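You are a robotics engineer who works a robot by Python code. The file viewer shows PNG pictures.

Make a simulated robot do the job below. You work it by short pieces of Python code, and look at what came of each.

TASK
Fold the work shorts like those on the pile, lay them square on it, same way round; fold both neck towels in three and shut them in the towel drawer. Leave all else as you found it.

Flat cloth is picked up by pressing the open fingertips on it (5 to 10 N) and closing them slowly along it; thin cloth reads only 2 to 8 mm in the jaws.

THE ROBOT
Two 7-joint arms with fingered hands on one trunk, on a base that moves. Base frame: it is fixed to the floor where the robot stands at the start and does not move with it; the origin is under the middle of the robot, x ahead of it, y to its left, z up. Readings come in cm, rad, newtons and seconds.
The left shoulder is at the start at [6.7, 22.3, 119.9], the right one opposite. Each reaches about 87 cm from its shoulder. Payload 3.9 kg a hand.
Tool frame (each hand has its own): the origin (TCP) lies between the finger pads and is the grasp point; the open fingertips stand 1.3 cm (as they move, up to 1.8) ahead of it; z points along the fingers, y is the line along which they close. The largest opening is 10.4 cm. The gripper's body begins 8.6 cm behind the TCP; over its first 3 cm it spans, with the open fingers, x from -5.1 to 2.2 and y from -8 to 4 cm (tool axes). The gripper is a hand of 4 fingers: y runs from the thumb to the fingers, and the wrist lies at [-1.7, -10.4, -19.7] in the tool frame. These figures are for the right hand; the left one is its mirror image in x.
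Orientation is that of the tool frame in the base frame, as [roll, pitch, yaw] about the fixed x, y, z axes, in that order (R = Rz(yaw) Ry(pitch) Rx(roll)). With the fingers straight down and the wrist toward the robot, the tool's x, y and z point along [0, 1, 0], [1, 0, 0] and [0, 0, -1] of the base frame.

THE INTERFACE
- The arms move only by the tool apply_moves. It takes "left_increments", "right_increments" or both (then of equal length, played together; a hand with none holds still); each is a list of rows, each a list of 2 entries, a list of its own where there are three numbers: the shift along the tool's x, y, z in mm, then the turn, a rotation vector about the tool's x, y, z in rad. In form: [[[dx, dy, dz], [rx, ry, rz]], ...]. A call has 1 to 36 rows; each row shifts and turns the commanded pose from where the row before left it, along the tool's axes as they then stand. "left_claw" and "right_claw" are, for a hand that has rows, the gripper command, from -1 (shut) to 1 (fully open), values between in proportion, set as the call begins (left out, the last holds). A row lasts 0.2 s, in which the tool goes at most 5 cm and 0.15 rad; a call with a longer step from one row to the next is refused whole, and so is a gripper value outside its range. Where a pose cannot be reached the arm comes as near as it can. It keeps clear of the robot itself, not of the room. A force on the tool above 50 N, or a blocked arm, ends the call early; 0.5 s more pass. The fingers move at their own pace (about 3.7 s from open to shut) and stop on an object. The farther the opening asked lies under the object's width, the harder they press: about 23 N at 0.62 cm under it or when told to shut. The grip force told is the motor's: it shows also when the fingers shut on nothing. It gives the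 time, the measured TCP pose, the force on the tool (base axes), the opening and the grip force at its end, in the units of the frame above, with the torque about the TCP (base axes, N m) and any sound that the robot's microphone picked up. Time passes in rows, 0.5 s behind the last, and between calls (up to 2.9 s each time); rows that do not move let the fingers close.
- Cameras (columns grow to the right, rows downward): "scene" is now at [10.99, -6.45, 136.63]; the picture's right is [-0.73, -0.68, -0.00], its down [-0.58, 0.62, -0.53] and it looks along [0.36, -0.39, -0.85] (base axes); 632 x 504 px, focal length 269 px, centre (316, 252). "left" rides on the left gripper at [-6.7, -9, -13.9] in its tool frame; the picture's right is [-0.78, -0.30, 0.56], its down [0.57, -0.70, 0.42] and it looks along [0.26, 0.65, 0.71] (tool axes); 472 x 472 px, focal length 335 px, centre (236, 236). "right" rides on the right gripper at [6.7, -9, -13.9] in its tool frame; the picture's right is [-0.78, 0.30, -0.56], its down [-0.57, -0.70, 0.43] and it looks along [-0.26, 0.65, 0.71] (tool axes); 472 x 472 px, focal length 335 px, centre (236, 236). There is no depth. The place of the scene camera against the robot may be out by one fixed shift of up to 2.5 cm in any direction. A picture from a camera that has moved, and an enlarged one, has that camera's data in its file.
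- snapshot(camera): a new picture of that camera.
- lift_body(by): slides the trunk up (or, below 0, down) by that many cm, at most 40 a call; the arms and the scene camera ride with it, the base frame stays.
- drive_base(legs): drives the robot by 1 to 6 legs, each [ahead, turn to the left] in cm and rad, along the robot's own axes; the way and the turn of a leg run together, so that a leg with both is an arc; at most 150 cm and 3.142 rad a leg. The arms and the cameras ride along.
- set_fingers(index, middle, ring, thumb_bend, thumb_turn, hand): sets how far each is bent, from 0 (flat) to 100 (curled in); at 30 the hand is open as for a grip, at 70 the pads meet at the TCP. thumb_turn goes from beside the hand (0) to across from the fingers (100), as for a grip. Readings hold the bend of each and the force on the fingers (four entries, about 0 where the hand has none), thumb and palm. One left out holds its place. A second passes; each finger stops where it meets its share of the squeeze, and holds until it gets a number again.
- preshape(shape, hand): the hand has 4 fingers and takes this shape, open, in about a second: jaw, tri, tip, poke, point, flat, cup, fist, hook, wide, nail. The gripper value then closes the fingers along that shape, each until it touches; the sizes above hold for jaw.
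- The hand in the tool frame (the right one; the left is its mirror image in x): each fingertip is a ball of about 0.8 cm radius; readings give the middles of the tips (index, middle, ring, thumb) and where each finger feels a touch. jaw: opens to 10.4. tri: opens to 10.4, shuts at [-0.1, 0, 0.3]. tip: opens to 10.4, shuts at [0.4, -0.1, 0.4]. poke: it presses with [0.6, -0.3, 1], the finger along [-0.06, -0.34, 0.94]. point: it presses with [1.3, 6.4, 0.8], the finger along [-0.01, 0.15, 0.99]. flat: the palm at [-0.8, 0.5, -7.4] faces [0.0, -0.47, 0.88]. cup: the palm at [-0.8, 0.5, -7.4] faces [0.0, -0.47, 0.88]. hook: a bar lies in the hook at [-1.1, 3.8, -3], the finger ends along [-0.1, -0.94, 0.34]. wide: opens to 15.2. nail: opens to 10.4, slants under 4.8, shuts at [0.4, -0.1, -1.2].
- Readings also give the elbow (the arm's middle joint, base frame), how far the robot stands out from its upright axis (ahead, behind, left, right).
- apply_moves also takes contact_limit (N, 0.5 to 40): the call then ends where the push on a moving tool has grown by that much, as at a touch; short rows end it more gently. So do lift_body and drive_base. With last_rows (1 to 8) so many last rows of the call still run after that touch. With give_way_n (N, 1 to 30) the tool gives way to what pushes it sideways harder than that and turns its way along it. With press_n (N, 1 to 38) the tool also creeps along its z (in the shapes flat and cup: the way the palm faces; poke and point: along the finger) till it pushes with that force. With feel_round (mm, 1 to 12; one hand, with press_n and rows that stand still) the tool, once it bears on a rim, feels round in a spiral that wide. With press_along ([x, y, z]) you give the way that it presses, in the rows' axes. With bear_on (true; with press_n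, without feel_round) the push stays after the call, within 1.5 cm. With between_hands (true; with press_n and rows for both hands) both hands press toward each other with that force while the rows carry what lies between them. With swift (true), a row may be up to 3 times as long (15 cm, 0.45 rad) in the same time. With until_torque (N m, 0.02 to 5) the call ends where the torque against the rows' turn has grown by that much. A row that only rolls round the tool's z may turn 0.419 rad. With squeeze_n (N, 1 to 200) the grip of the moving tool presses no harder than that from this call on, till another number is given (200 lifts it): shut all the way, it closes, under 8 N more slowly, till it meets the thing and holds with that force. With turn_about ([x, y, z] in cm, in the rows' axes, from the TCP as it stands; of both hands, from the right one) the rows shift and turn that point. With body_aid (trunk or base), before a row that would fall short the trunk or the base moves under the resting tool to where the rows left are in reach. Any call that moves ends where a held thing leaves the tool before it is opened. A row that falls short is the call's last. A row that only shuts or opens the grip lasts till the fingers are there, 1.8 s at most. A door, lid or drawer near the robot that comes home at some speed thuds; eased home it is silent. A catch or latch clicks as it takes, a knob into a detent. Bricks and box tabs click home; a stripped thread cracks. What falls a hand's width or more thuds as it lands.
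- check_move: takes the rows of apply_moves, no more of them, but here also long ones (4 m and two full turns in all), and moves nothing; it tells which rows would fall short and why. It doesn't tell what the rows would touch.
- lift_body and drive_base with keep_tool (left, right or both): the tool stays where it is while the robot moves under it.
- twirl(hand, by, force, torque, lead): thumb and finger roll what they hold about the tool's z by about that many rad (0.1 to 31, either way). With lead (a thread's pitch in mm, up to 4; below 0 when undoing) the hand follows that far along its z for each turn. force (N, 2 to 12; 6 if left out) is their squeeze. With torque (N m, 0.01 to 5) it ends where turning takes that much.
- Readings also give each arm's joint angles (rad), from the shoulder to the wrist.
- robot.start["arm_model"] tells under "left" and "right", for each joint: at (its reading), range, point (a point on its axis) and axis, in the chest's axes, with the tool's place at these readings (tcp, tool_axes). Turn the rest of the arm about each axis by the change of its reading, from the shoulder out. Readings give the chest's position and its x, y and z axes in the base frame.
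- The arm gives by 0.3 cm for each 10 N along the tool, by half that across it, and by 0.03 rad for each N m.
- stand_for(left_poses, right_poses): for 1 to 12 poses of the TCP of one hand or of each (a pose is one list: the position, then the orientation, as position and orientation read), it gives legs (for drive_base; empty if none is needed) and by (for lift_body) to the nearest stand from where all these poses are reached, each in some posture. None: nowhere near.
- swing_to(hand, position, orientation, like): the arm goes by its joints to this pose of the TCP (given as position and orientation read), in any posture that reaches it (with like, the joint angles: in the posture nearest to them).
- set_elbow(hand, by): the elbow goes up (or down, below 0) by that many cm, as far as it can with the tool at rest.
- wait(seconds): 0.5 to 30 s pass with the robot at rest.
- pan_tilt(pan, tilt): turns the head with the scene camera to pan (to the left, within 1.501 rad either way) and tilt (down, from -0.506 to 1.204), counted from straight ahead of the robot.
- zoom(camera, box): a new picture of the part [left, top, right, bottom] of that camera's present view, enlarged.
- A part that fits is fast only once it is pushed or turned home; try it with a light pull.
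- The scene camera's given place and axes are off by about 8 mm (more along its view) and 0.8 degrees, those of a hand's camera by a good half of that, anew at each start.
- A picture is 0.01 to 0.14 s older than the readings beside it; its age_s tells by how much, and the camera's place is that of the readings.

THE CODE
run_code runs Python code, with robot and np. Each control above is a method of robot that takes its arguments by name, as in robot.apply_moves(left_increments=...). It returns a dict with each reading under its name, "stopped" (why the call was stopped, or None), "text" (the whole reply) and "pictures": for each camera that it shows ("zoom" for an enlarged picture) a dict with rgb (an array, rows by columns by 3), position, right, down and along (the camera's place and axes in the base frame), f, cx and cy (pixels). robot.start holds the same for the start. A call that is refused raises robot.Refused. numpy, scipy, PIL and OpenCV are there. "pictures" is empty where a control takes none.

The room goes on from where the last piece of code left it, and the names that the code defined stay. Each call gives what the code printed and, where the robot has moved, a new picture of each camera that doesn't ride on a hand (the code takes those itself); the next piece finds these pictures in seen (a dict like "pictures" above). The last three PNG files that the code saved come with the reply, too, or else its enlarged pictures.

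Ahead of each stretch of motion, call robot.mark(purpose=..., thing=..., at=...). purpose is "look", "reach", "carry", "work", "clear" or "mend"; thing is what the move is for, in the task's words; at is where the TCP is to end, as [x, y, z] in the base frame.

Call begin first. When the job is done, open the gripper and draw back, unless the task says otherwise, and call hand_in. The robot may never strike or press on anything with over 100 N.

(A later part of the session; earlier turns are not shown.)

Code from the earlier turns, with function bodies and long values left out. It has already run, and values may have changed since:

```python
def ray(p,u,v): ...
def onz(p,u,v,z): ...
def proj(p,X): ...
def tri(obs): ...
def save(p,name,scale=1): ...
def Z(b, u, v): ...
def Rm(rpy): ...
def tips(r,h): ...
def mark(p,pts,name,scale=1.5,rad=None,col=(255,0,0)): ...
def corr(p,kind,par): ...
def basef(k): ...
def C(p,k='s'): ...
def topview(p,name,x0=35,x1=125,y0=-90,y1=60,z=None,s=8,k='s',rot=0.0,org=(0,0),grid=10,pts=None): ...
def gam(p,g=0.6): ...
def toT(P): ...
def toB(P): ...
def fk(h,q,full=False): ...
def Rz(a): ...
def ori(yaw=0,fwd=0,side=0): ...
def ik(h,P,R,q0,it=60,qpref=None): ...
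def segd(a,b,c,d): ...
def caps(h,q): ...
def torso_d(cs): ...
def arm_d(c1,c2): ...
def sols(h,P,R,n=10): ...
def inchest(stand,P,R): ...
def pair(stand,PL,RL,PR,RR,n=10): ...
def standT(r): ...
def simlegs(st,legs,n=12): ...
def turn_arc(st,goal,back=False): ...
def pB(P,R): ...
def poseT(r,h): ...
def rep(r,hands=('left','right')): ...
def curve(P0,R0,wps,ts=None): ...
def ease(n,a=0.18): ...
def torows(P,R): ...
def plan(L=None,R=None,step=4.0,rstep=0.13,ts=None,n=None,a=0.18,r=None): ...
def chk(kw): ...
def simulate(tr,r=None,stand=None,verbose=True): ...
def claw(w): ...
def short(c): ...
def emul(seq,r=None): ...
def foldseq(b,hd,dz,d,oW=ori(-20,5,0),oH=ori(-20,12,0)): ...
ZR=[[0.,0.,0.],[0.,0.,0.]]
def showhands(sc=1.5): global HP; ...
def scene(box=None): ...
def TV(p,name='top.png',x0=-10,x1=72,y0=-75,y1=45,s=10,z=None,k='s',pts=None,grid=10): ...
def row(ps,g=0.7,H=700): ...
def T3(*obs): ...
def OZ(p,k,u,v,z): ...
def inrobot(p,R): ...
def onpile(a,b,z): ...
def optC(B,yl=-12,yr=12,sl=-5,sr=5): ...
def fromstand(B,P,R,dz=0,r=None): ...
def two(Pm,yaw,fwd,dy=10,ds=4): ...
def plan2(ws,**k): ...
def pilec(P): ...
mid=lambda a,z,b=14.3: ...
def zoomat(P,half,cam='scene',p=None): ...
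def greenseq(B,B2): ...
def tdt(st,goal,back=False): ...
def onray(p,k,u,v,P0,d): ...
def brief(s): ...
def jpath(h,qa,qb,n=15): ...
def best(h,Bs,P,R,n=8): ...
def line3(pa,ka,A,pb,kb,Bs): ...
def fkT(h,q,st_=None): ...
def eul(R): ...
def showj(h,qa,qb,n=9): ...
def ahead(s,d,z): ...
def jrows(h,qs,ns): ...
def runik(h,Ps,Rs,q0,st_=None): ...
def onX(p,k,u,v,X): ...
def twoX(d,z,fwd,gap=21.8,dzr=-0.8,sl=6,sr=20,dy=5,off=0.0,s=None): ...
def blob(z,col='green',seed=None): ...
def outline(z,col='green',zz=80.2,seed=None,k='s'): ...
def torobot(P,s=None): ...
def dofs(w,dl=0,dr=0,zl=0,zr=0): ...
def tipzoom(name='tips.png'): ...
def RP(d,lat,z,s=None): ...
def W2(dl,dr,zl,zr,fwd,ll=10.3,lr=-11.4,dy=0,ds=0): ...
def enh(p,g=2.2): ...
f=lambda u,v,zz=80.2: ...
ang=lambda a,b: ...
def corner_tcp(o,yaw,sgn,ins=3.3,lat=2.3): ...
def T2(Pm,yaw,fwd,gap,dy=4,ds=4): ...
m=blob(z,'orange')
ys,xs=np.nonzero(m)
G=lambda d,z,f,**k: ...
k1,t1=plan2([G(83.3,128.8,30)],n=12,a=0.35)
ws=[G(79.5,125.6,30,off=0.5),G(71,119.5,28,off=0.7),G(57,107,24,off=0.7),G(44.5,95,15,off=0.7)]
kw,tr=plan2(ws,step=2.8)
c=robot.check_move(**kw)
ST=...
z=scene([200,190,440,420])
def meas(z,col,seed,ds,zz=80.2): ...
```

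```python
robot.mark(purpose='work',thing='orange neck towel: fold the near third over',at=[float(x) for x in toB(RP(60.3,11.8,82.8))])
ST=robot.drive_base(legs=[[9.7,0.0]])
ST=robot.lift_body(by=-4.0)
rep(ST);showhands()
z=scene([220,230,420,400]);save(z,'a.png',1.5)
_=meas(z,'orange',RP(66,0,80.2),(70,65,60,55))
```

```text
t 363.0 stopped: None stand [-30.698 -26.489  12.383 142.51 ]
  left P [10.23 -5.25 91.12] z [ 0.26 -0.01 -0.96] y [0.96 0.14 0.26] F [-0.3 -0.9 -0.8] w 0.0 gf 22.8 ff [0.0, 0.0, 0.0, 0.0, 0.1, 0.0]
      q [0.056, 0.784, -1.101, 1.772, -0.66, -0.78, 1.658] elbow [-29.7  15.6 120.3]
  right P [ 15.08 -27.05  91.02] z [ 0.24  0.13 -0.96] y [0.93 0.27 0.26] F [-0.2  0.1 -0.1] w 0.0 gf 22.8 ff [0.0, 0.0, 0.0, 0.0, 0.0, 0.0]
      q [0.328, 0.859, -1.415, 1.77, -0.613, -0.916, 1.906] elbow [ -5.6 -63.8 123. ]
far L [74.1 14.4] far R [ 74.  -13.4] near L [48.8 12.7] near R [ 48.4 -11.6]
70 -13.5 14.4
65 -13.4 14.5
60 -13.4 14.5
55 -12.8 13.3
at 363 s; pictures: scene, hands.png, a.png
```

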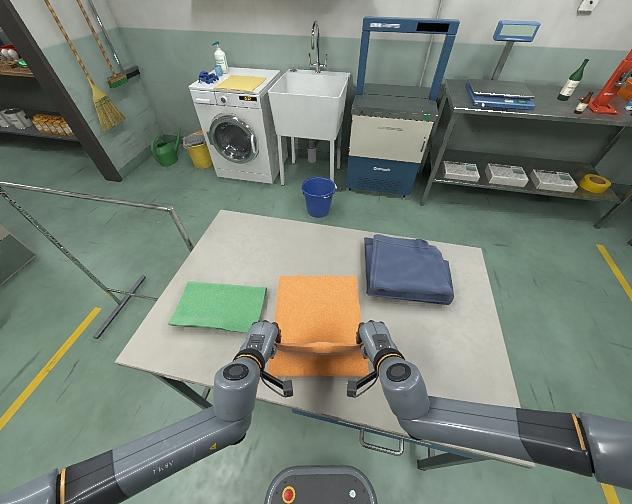

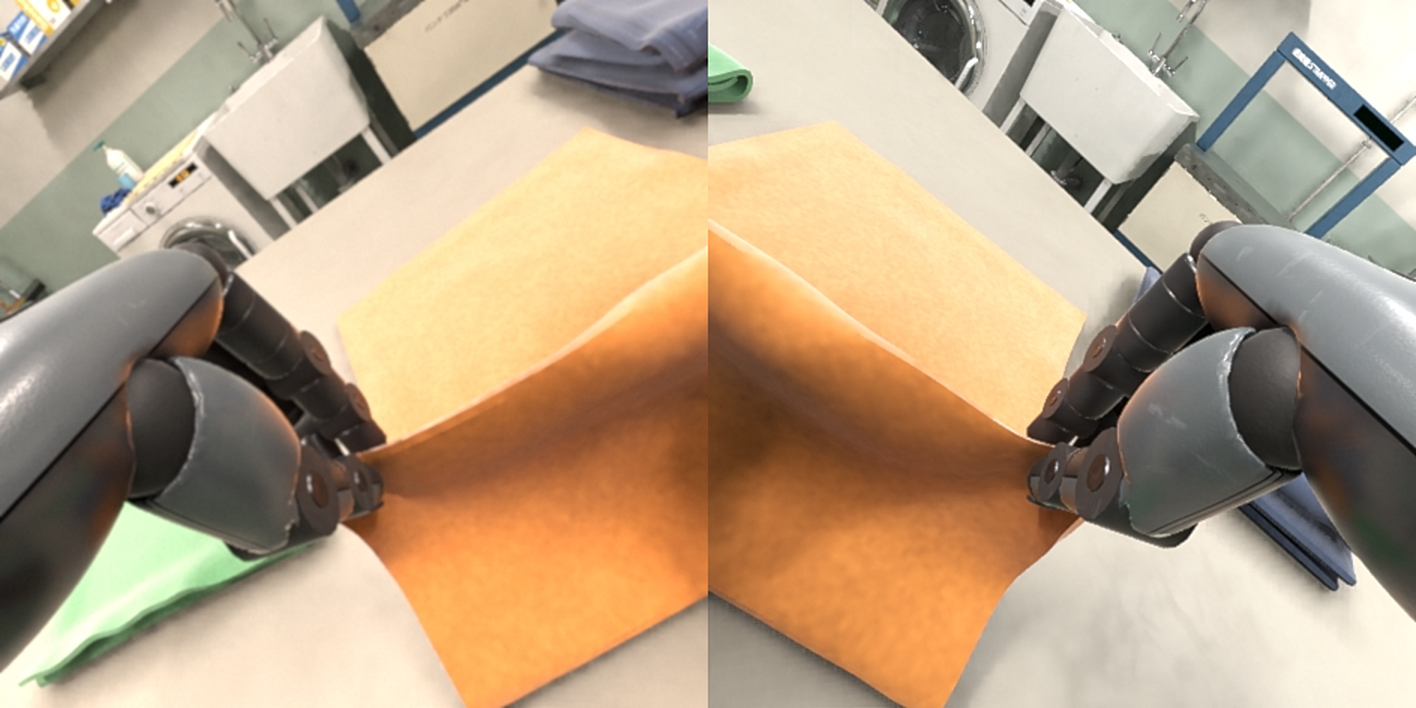

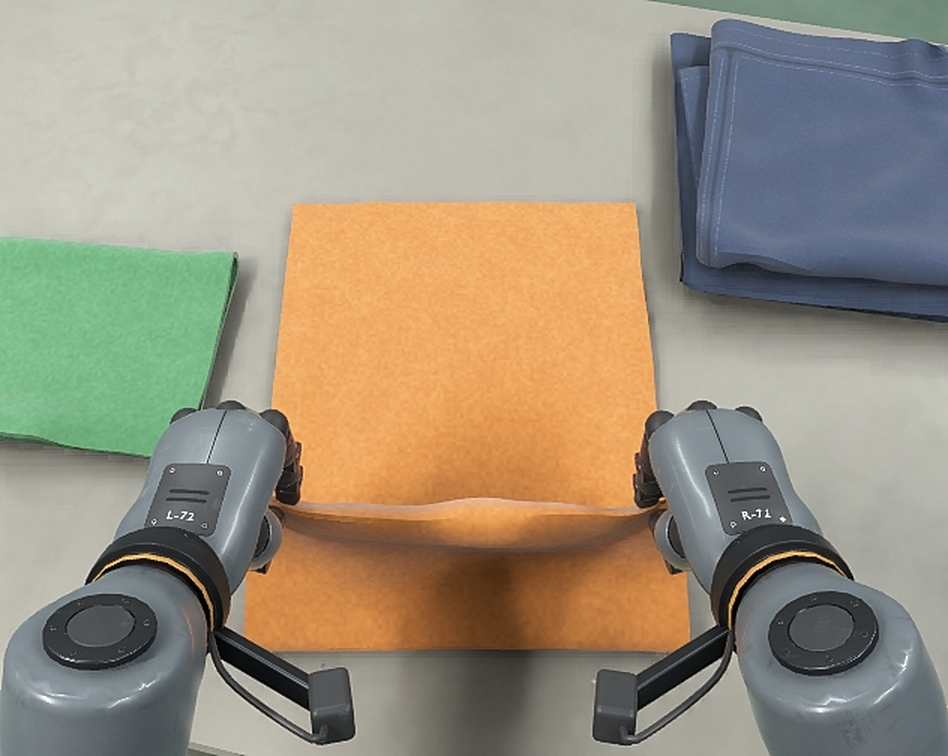

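```python
print([torobot(OZ(z,'s',u/1.5,v/1.5,81.2)).round(1) for u,v in [(246,650),(470,650),(690,650)]])
robot.mark(purpose='work',thing='orange neck towel: fold the near third over',at=[float(x) for x in toB(RP(50.8,11.8,82.3))])
o_=0.55
ws=[G(49,88.2,17,off=o_,gap=22.5,sl=2,sr=2),G(52.7,84.4,20,off=o_,gap=22.7,sl=1,sr=1),G(52.0,83.0,20,off=o_,gap=22.7,sl=1,sr=1),G(50.5,82.3,18,off=o_,gap=22.7,sl=1,sr=1)]
kw,tr=plan2(ws,ts=[0,0.3,0.6,0.8,1],n=14);c=robot.check_move(**kw);print(short(c));print(torobot(tr['left'][0])[:,0].round(1),tr['left'][0][:,2].round(1))
if 'every row' in c['text']: ST=robot.apply_moves(**kw)
rep(ST);showhands()
z=scene([220,230,420,400]);save(z,'a.png',1.5)
```

```text
[array([[39.5, 14.4]]), array([[39.3,  0.5]]), array([[ 39.2, -13.1]])]
every row is in reach
[44.5 45.1 46.2 47.3 48.5 49.6 50.9 52.  52.7 52.6 52.3 51.9 51.4 50.8 50.5] [91.1 90.8 90.2 89.4 88.6 87.7 86.6 85.5 84.6 83.9 83.3 82.9 82.6 82.4 82.3]
t 366.6 stopped: None stand [-30.708 -26.49   12.388 142.56 ]
  left P [16.06 -4.12 82.27] z [ 0.31  0.05 -0.95] y [0.94 0.14 0.31] F [ 0.8 -1.8  1.6] w 0.0 gf 23.0 ff [0.0, 0.0, 0.0, 0.0, 0.0, 0.0]
      q [0.176, 0.517, -1.086, 1.203, -0.953, -0.604, 1.937] elbow [-24.4   9.8 116.8]
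  right P [ 20.96 -26.12  82.44] z [ 0.3   0.08 -0.95] y [0.91 0.27 0.31] F [0.9 2.2 3.9] w 0.0 gf 23.4 ff [0.0, 0.1, 0.0, 0.1, 0.1, 0.1]
      q [0.382, 0.595, -1.41, 1.23, -0.787, -0.745, 2.098] elbow [ -4.6 -57.  119.2]
  > left joints allow a turn about the tool's z of: [0.524, -1.571]
  > right joints allow a turn about the tool's z of: [2.094, -1.047]
at 367 s; pictures: scene, hands.png, a.png
```

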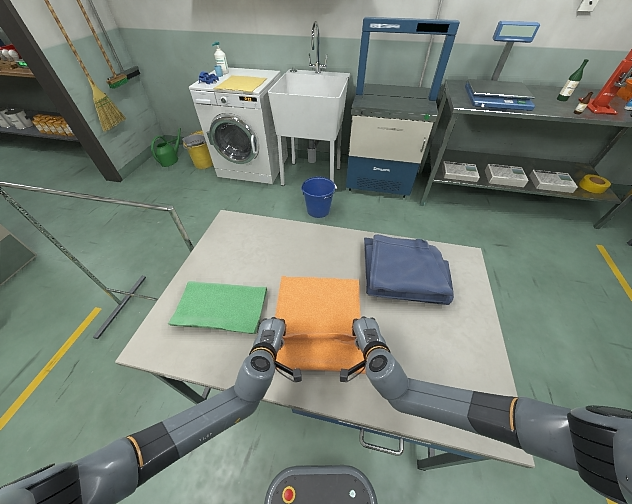

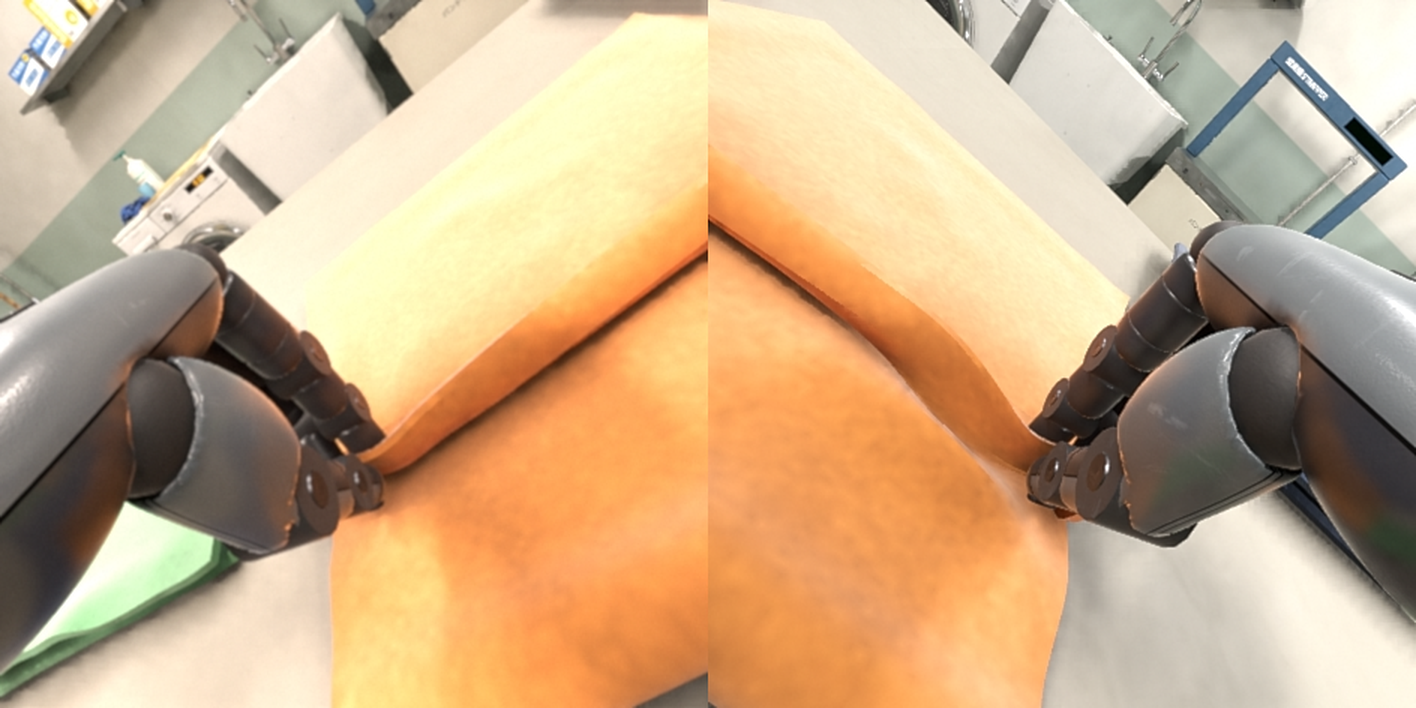

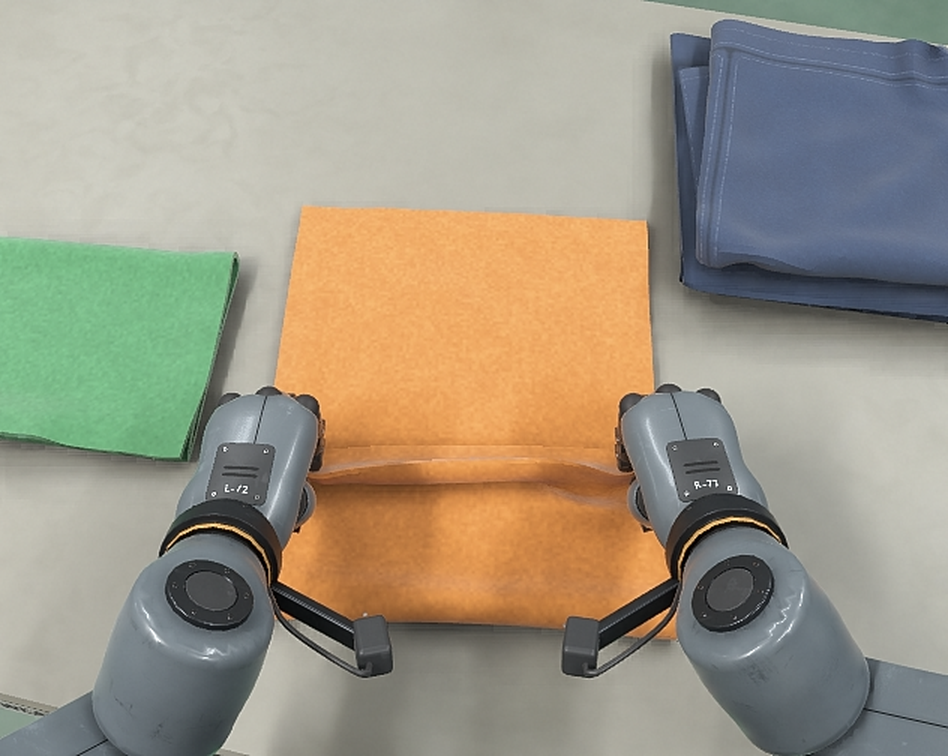

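```python
z2=scene([275,300,365,385]);save(enh(z2,1.2),'a.png',1.5)
for nm,u,v,zz in [('farL',301,207,80.2),('farR',647,221,80.2),('edgeL',340,447,80.7),('edgeM',480,447,80.7),('edgeR',600,454,80.7),('crestM',480,462,82.5),('valley',450,485,81),('nearL',290,622,81),('nearM',480,625,81),('nearR',670,638,81)]:
    print(nm,torobot(OZ(z,'s',u/1.5,v/1.5,zz)).round(1))
print(torobot(toT(tips(ST,'left'))).round(1),toT(tips(ST,'left'))[:,2].round(1),torobot(toT(tips(ST,'right'))).round(1),toT(tips(ST,'right'))[:,2].round(1))
```

```text
farL [[74.1 13.7]]
farR [[ 72.4 -14.4]]
edgeL [[52.9  9.3]]
edgeM [[52.8 -0.5]]
edgeR [[52.4 -8.7]]
crestM [[51.  -0.4]]
valley [[50.   1.7]]
nearL [[41.2 11.8]]
nearM [[40.9 -0.2]]
nearR [[ 40.  -12.1]]
[[51.2 11.1]
 [51.4 12.8]
 [50.7 14.7]
 [49.7 12. ]] [82.  82.2 82.2 81.7] [[ 51.  -10. ]
 [ 51.2 -11.8]
 [ 50.9 -13.6]
 [ 49.6 -10.8]] [82.  82.2 82.4 81.8]
at 367 s; pictures: a.png
```

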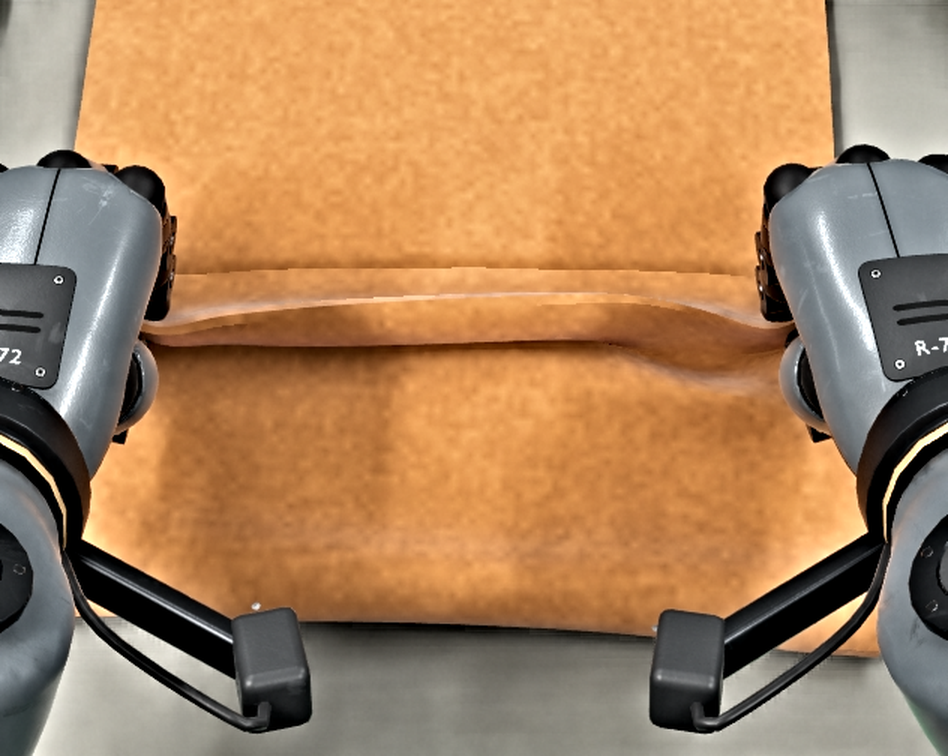

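```python
robot.mark(purpose='mend',thing='orange neck towel: take the pleat out of the first fold',at=[float(x) for x in toB(RP(50.2,11.8,82.3))])
ws=[dofs(G(49.3,85.5,22,off=0.7,gap=22.5,sl=1,sr=1),0.3,-0.3),dofs(G(44.8,88.8,25,off=0.8,gap=22.5,sl=1,sr=1),0.5,-0.5)]
kw,tr=plan2(ws,step=1.8);c=robot.check_move(**kw);print(short(c))
if 'every row' in c['text']: ST=robot.apply_moves(**kw)
rep(ST);showhands()
z=scene([220,230,420,400]);save(z,'a.png',1.5)
_=meas(z,'orange',RP(66,0,80.2),(70,65,60,55))
```

```text
every row is in reach
t 368.3 stopped: None stand [-30.562 -26.449  12.383 142.47 ]
  left P [11.06 -4.95 88.76] z [ 0.41  0.07 -0.91] y [0.9  0.13 0.42] F [-0.2 -1.6 -0.5] w 0.0 gf 23.0 ff [0.0, 0.0, 0.0, 0.1, 0.1, 0.0]
      q [0.014, 0.682, -1.077, 1.564, -1.058, -0.763, 1.909] elbow [-30.3  13.  118.4]
  right P [ 14.8  -27.24  88.6 ] z [ 0.4   0.11 -0.91] y [0.87 0.26 0.41] F [-0.2  1.2 -0.2] w 0.0 gf 23.1 ff [0.1, 0.0, 0.0, 0.0, 0.1, 0.0]
      q [0.258, 0.759, -1.419, 1.59, -0.913, -0.983, 2.059] elbow [ -7.5 -62.  120.5]
  > left joints allow a turn about the tool's z of: [1.92, -1.745]
  > right joints allow a turn about the tool's z of: [2.269, -2.094]
far L [73.8 13.4] far R [ 71.9 -14.3] near L [41.1 13.7] near R [ 39.8 -12.5]
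70 -14.3 13.8
65 -13.8 14.1
60 -13.4 14.4
55 -13.1 14.6
at 368 s; pictures: scene, hands.png, a.png
```

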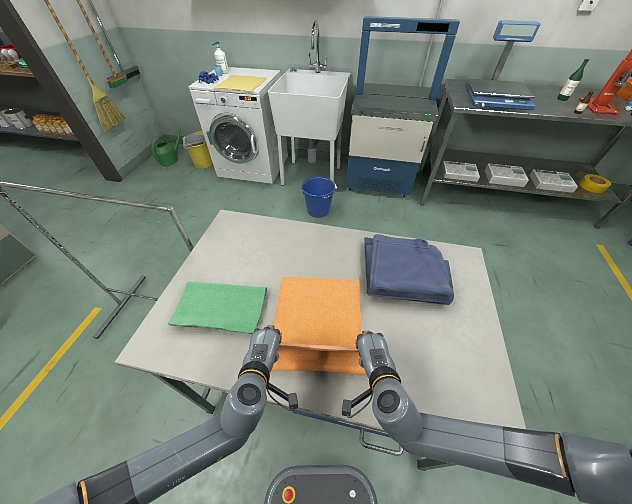

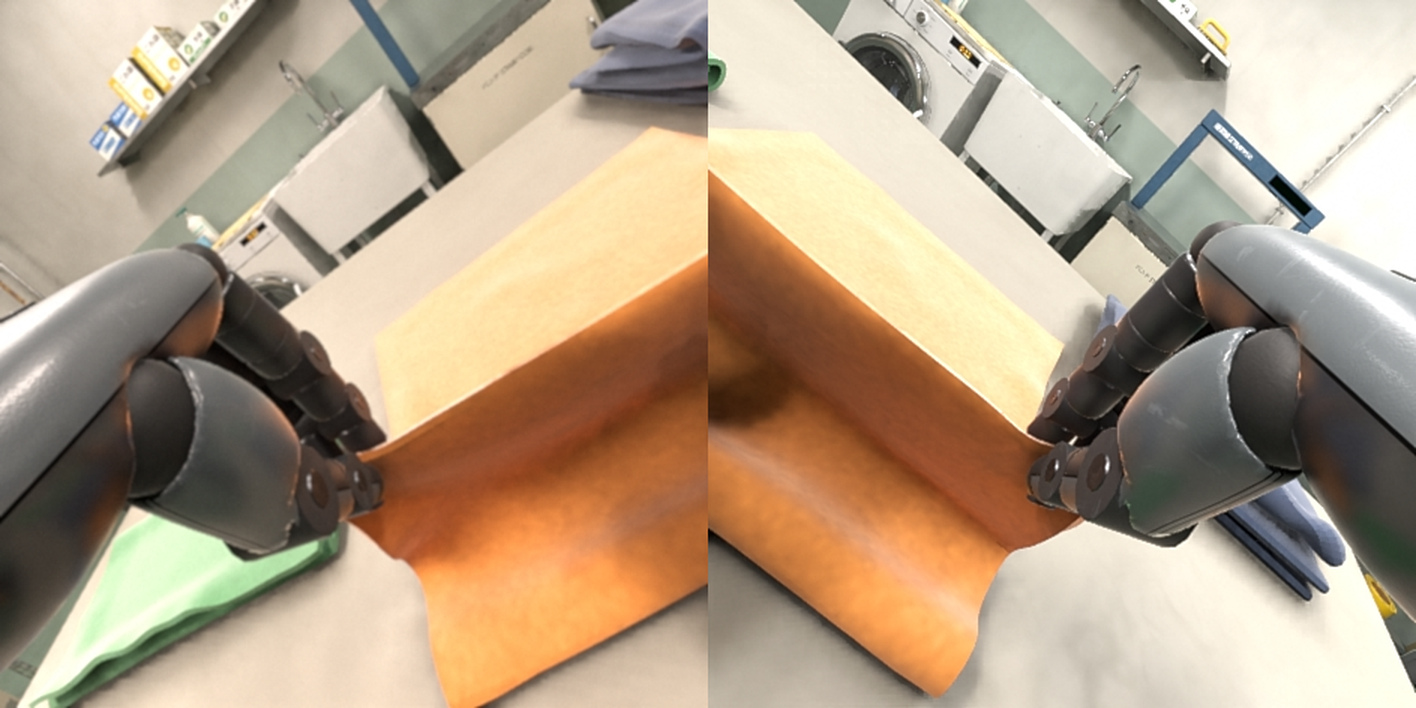

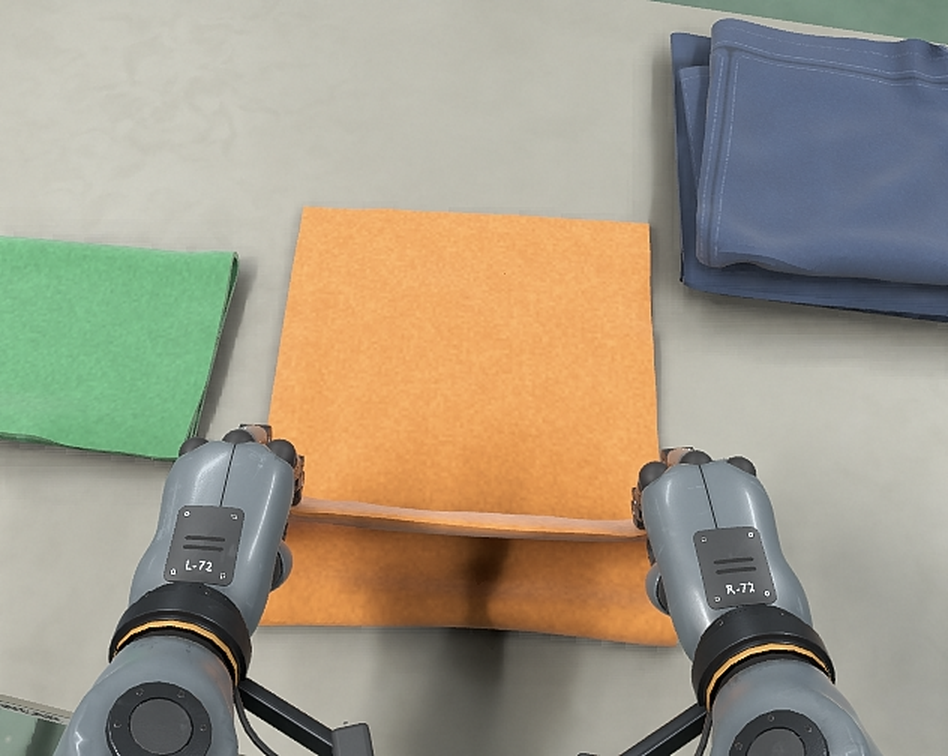

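```python
H=lambda d,z,f,off=0.9:dofs(G(d,z,f,off=off,gap=22.4,sl=1,sr=1),0.7,-0.7)
ws=[H(42.5,92.5,18,1.2),H(40.3,94.8,12,1.5),H(40.6,93.2,12,1.5),H(42.6,90.6,14,1.4)]
kw,tr=plan2(ws,n=13);c=robot.check_move(**kw);print(short(c));print(torobot(tr['left'][0])[:,0].round(1),tr['left'][0][:,2].round(1))
if 'every row' in c['text']: ST=robot.apply_moves(**kw)
rep(ST);showhands()
z=scene([220,230,420,400]);save(z,'a.png',1.5)
_=meas(z,'orange',RP(66,0,80.2),(70,65,60,55))
```

```text
every row is in reach
[45.3 45.1 44.7 44.2 43.6 43.  42.1 41.2 41.  41.2 41.6 42.2 42.9 43.3] [88.8 89.2 90.1 91.  91.9 92.8 93.8 94.6 94.7 93.5 92.5 91.6 90.9 90.6]
t 371.5 stopped: None stand [-30.65  -26.472  12.383 142.48 ]
  left P [ 8.96 -4.85 90.61] z [ 0.24  0.03 -0.97] y [0.96 0.14 0.24] F [-0.2 -1.1 -0.5] w 0.0 gf 23.5 ff [0.0, 0.1, 0.0, 0.0, 0.0, 0.0]
      q [0.003, 0.761, -1.075, 1.785, -0.67, -0.824, 1.59] elbow [-31.   14.8 119.7]
  right P [ 12.39 -27.03  90.57] z [ 0.24  0.07 -0.97] y [0.93 0.28 0.25] F [-0.2  0.4 -0.3] w 0.0 gf 23.0 ff [0.0, 0.0, 0.1, 0.0, 0.1, 0.0]
      q [0.274, 0.829, -1.415, 1.806, -0.623, -1.005, 1.826] elbow [ -7.  -63.6 121.9]
  > left joints allow a turn about the tool's z of: [6.109, -1.92]
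  > right joints allow a turn about the tool's z of: [2.269, -6.283]
far L [73.9 13.4] far R [ 71.9 -14.3] near L [47.3 14. ] near R [ 45.1 -11.1]
70 -14.3 13.8
65 -13.8 14.1
60 -13.5 14.4
55 -13.1 14.7
at 372 s; pictures: scene, hands.png, a.png
```

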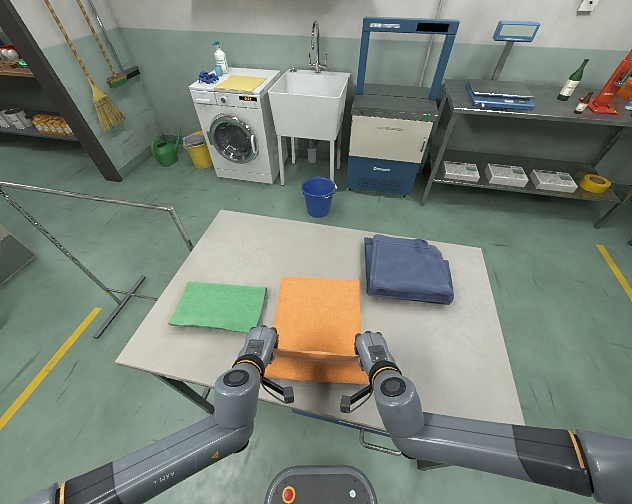

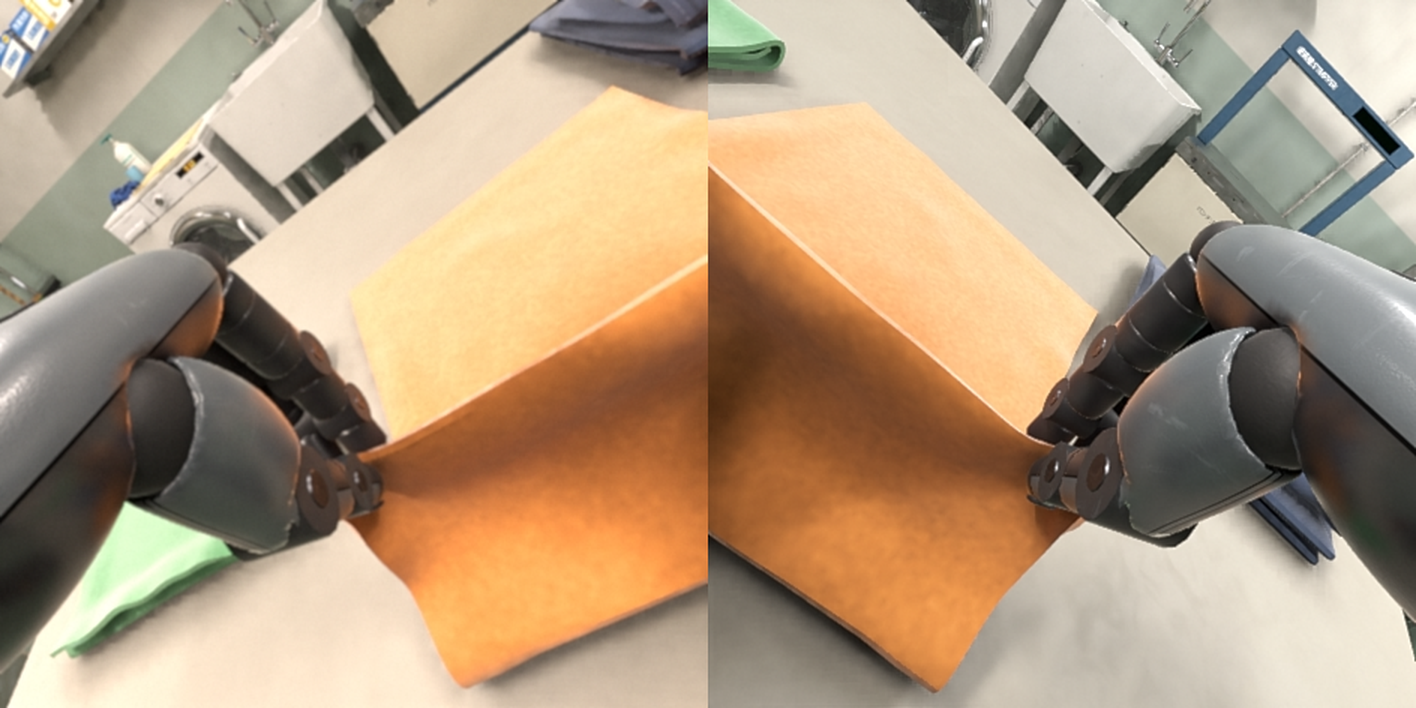

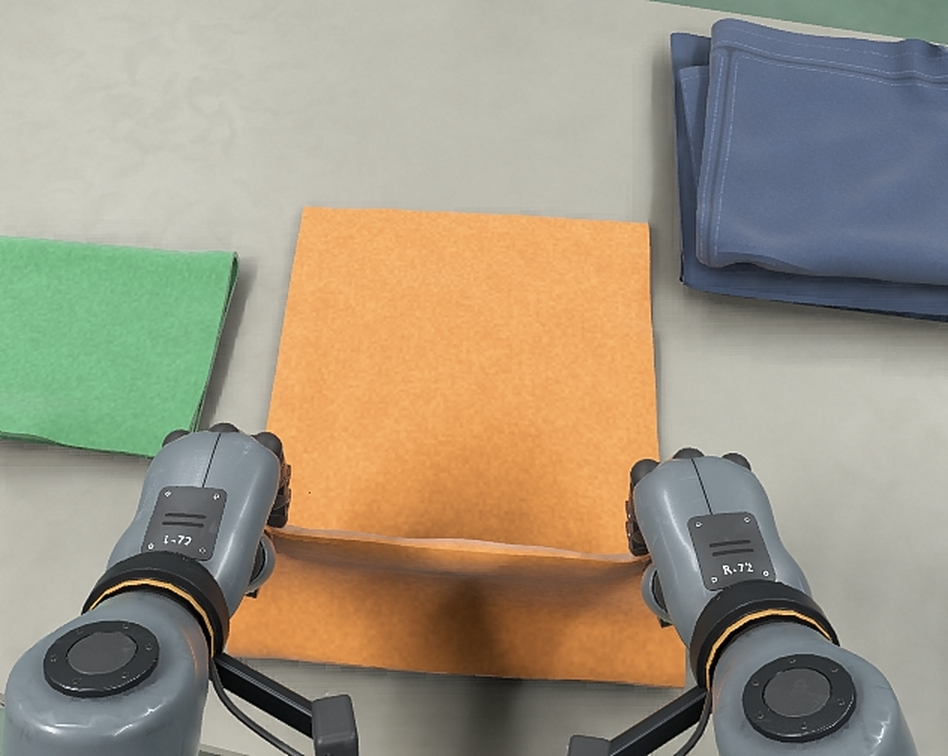

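```python
print([torobot(OZ(z,'s',u/1.5,v/1.5,81.2)).round(1) for u,v in [(230,656),(470,675),(684,686)]])
robot.mark(purpose='work',thing='orange neck towel: fold the near third over',at=[float(x) for x in toB(RP(50.3,12.3,82.8))])
H=lambda d,z,f,off=1.1:dofs(G(d,z,f,off=off,gap=22.6,sl=1,sr=1),0.8,-0.8)
ws=[H(47.0,87.2,22),H(50.3,83.9,30),H(49.6,82.9,30)]
kw,tr=plan2(ws,ts=[0,0.38,0.76,1],n=12);c=robot.check_move(**kw);print(short(c));print(torobot(tr['left'][0])[:,0].round(1),tr['left'][0][:,2].round(1))
if 'every row' in c['text']: ST=robot.apply_moves(**kw)
rep(ST);showhands()
z=scene([245,262,395,392]);save(enh(z,1.0),'a.png',1.5)
_=meas(z,'orange',RP(66,0,80.2),(70,65,60,55))
```

```text
[array([[39. , 15.3]]), array([[37.8,  0.5]]), array([[ 37. , -12.5]])]
every row is in reach
[43.3 43.9 45.  46.1 47.1 48.1 49.1 50.2 50.9 51.1 51.  50.7 50.4] [90.6 90.2 89.4 88.6 87.8 86.9 86.1 85.2 84.4 83.8 83.4 83.  82.9]
t 374.5 stopped: None stand [-30.623 -26.448  12.383 142.53 ]
  left P [15.95 -3.57 82.91] z [ 0.49  0.08 -0.87] y [0.86 0.12 0.5 ] F [ 0.3 -2.   0.2] w 0.0 gf 23.3 ff [0.0, 0.0, 0.0, 0.1, 0.0, 0.0]
      q [0.168, 0.518, -1.103, 1.11, -1.37, -0.698, 2.32] elbow [-24.8   9.7 116.7]
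  right P [ 19.25 -25.98  82.91] z [ 0.49  0.12 -0.86] y [0.83 0.25 0.5 ] F [0.2 1.8 1.1] w 0.0 gf 22.9 ff [0.0, 0.0, 0.1, 0.0, 0.0, 0.0]
      q [0.335, 0.557, -1.45, 1.15, -1.101, -0.915, 2.34] elbow [ -6.2 -56.5 118.2]
  > left joints allow a turn about the tool's z of: [1.92, -1.745]
  > right joints allow a turn about the tool's z of: [1.92, -2.094]
far L [73.9 13.3] far R [ 71.7 -14.3] near L [41.3 13.1] near R [ 39.7 -11.4]
70 -14.4 13.7
65 -13.9 14.1
60 -13.5 14.4
55 -13.1 13.5
at 374 s; pictures: scene, hands.png, a.png
```

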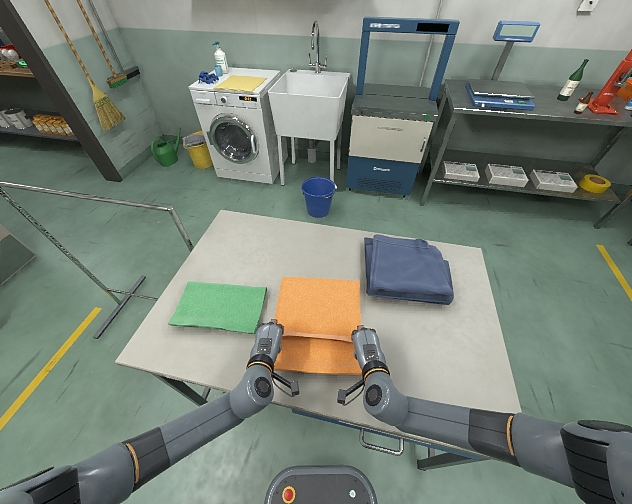

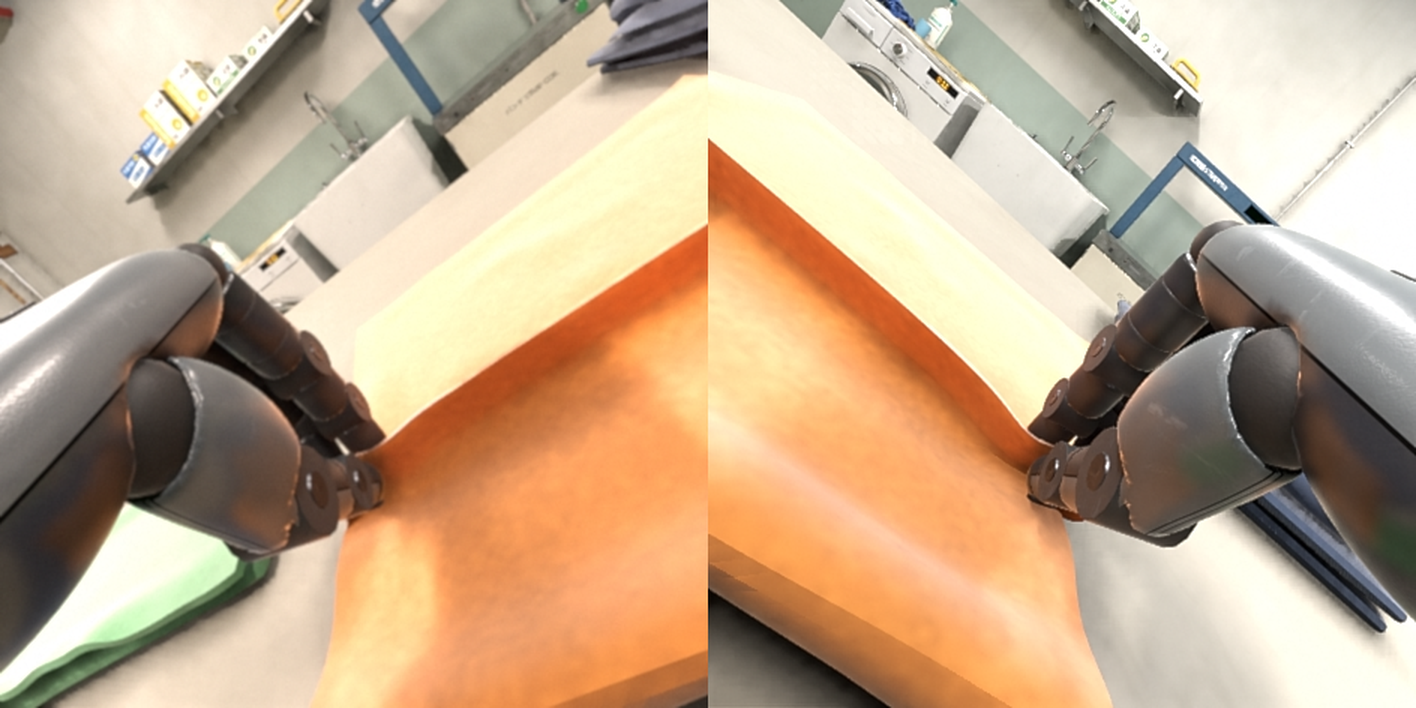

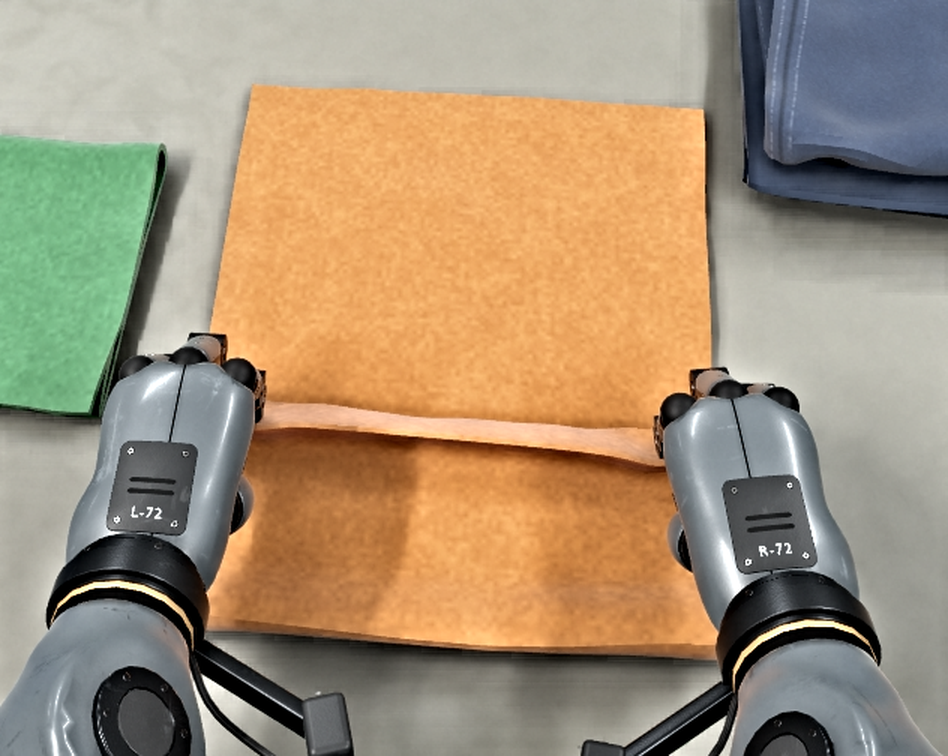

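```python
for nm,u,v,zz in [('edgeL',290,402,80.9),('edgeM',480,419,80.9),('edgeR',630,427,80.9),('crestM',480,444,83),('nearL',215,631,81),('nearM',480,651,81),('nearR',710,659,81)]:
    print(nm,torobot(OZ(z,'s',u/1.5,v/1.5,zz)).round(1))
kw,tr=plan2([H(49.9,82.35,0)],n=6);c=robot.check_move(**kw);print(short(c))
if 'every row' in c['text']:
    ST=robot.apply_moves(**kw);rep(ST);showhands()
    z=scene([245,262,395,392]);save(enh(z,1.0),'a.png',1.5)
```

```text
edgeL [[52.6  9.8]]
edgeM [[51.6 -0.3]]
edgeR [[51.1 -8.2]]
crestM [[49.3 -0.2]]
nearL [[40.9 12.7]]
nearM [[39.9 -0.1]]
nearR [[ 39.5 -11. ]]
every row is in reach
t 376.0 stopped: None stand [-30.532 -26.445  12.383 142.51 ]
  left P [16.22 -3.45 82.24] z [ 0.01 -0.01 -1.  ] y [0.99 0.15 0.  ] F [ 0.3 -1.3 -0.5] w 0.0 gf 23.8 ff [0.1, 0.0, 0.0, 0.0, 0.0, 0.0]
      q [0.3, 0.569, -1.143, 1.353, -0.175, -0.695, 1.374] elbow [-21.4  11.5 118.3]
  right P [ 19.61 -25.86  82.33] z [-0.01  0.01 -1.  ] y [ 0.96  0.28 -0.01] F [0.  0.4 0.9] w 0.0 gf 23.2 ff [0.0, 0.1, 0.1, 0.0, 0.0, 0.0]
      q [0.478, 0.634, -1.433, 1.396, -0.152, -0.754, 1.649] elbow [ -2.1 -57.1 120.9]
  > left joints allow a turn about the tool's z of: [1.92, -1.92]
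  > right joints allow a turn about the tool's z of: [1.396, -2.094]
at 376 s; pictures: scene, hands.png, a.png
```

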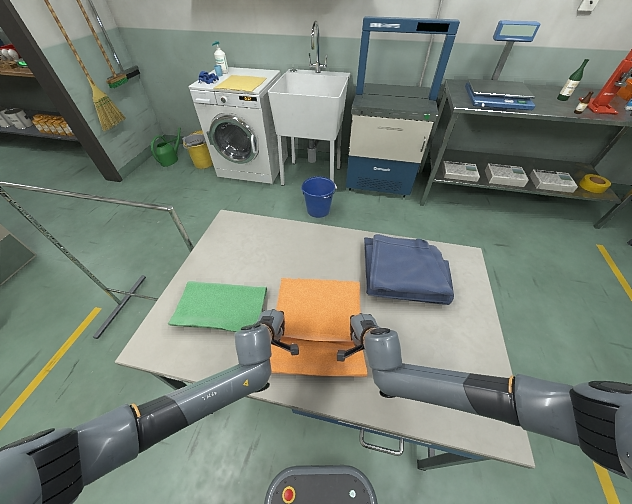

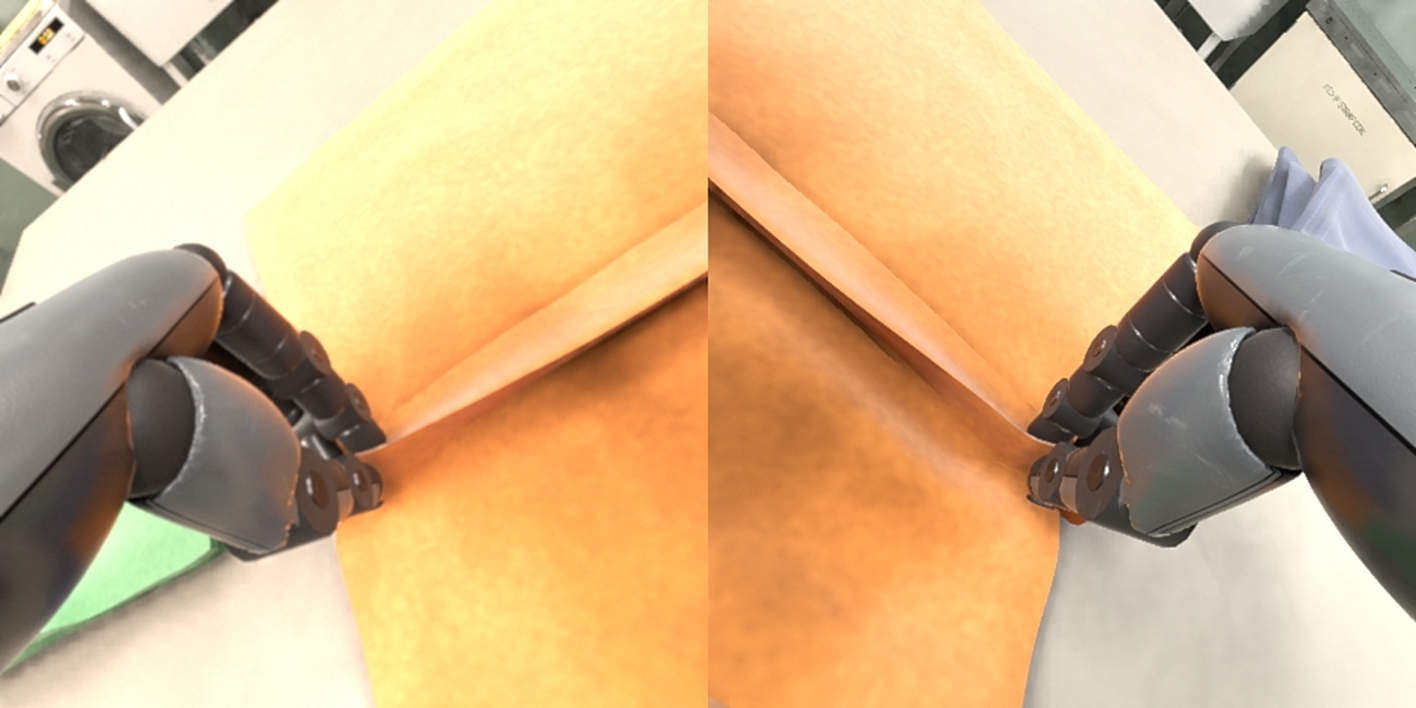

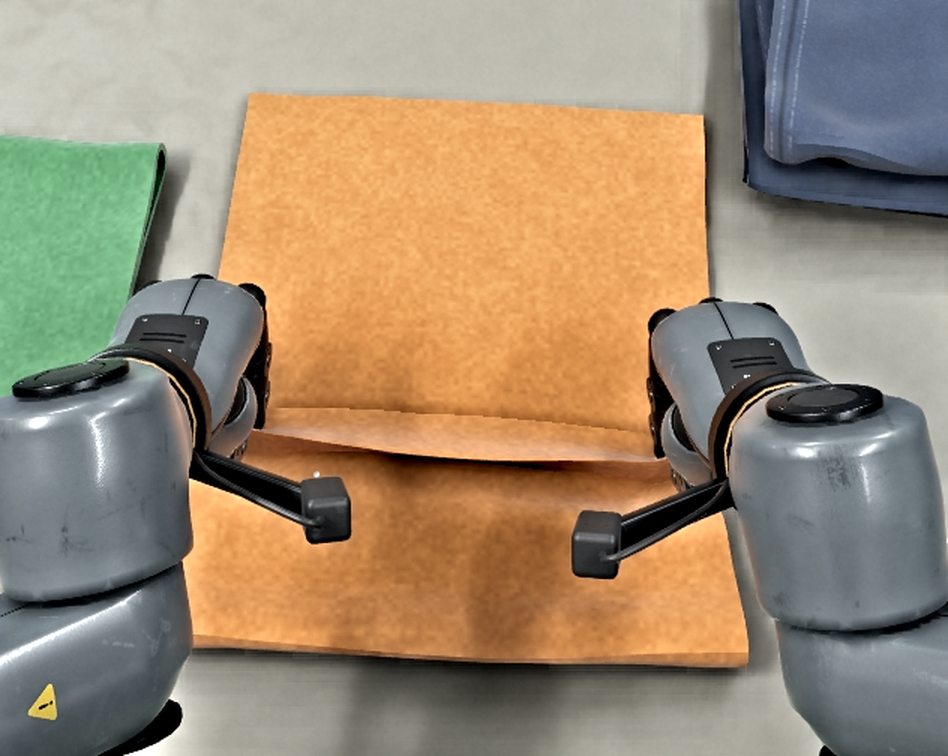

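```python
ST=robot.apply_moves(left_increments=[ZR]*4,right_increments=[ZR]*4,press_n=3)
rep(ST)
n=9;rw=[ZR]+[[[0.,26/n,0.],[0.,0.,0.]]]*n+[ZR]
ST=robot.apply_moves(left_increments=rw,right_increments=rw,press_n=3,left_claw=claw(5.2),right_claw=claw(5.2))
rep(ST);showhands()
z=scene([245,262,395,392]);save(enh(z,1.0),'a.png',1.5)
```

```text
t 377.2 stopped: None stand [-30.669 -26.475  12.383 142.5  ]
  left P [16.26 -3.5  81.84] z [ 0.01 -0.01 -1.  ] y [0.99 0.15 0.01] F [-0.1 -0.8  1.1] w 0.0 gf 22.9 ff [0.1, 0.1, 0.0, 0.0, 0.0, 0.0]
      q [0.3, 0.555, -1.141, 1.326, -0.187, -0.682, 1.381] elbow [-21.2  11.2 118.2]
  right P [ 19.49 -25.89  82.22] z [-0.01  0.01 -1.  ] y [ 0.96  0.28 -0.  ] F [0.1 0.3 2.2] w 0.0 gf 23.2 ff [0.0, 0.0, 0.0, 0.0, 0.0, 0.0]
      q [0.475, 0.63, -1.433, 1.388, -0.155, -0.752, 1.653] elbow [ -2.2 -57.  120.8]
  > left joints allow a turn about the tool's z of: [1.92, -1.745]
  > right joints allow a turn about the tool's z of: [2.094, -2.094]
t 380.5 stopped: None stand [-30.785 -26.512  12.377 142.52 ]
  left P [18.73 -3.11 81.52] z [ 0.01 -0.01 -1.  ] y [0.99 0.15 0.  ] F [-1.  -1.2  3.3] w 2.12 gf 0.6 ff [0.1, 0.0, 0.0, 0.0, 0.1, 0.0]
      q [0.358, 0.506, -1.14, 1.223, -0.133, -0.644, 1.349] elbow [-19.1  10.  118.2]
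  right P [ 21.92 -25.21  81.92] z [-0.01  0.01 -1.  ] y [ 0.96  0.28 -0.01] F [-1.4 -0.1  3.7] w 5.44 gf 0.0 ff [0.0, 0.0, 0.1, 0.0, 0.0, 0.0]
      q [0.517, 0.581, -1.426, 1.295, -0.096, -0.709, 1.613] elbow [ -1.3 -55.3 120.8]
  > left joints allow a turn about the tool's z of: [1.571, -1.571]
  > right joints allow a turn about the tool's z of: [1.396, -1.745]
at 381 s; pictures: scene, hands.png, a.png
```

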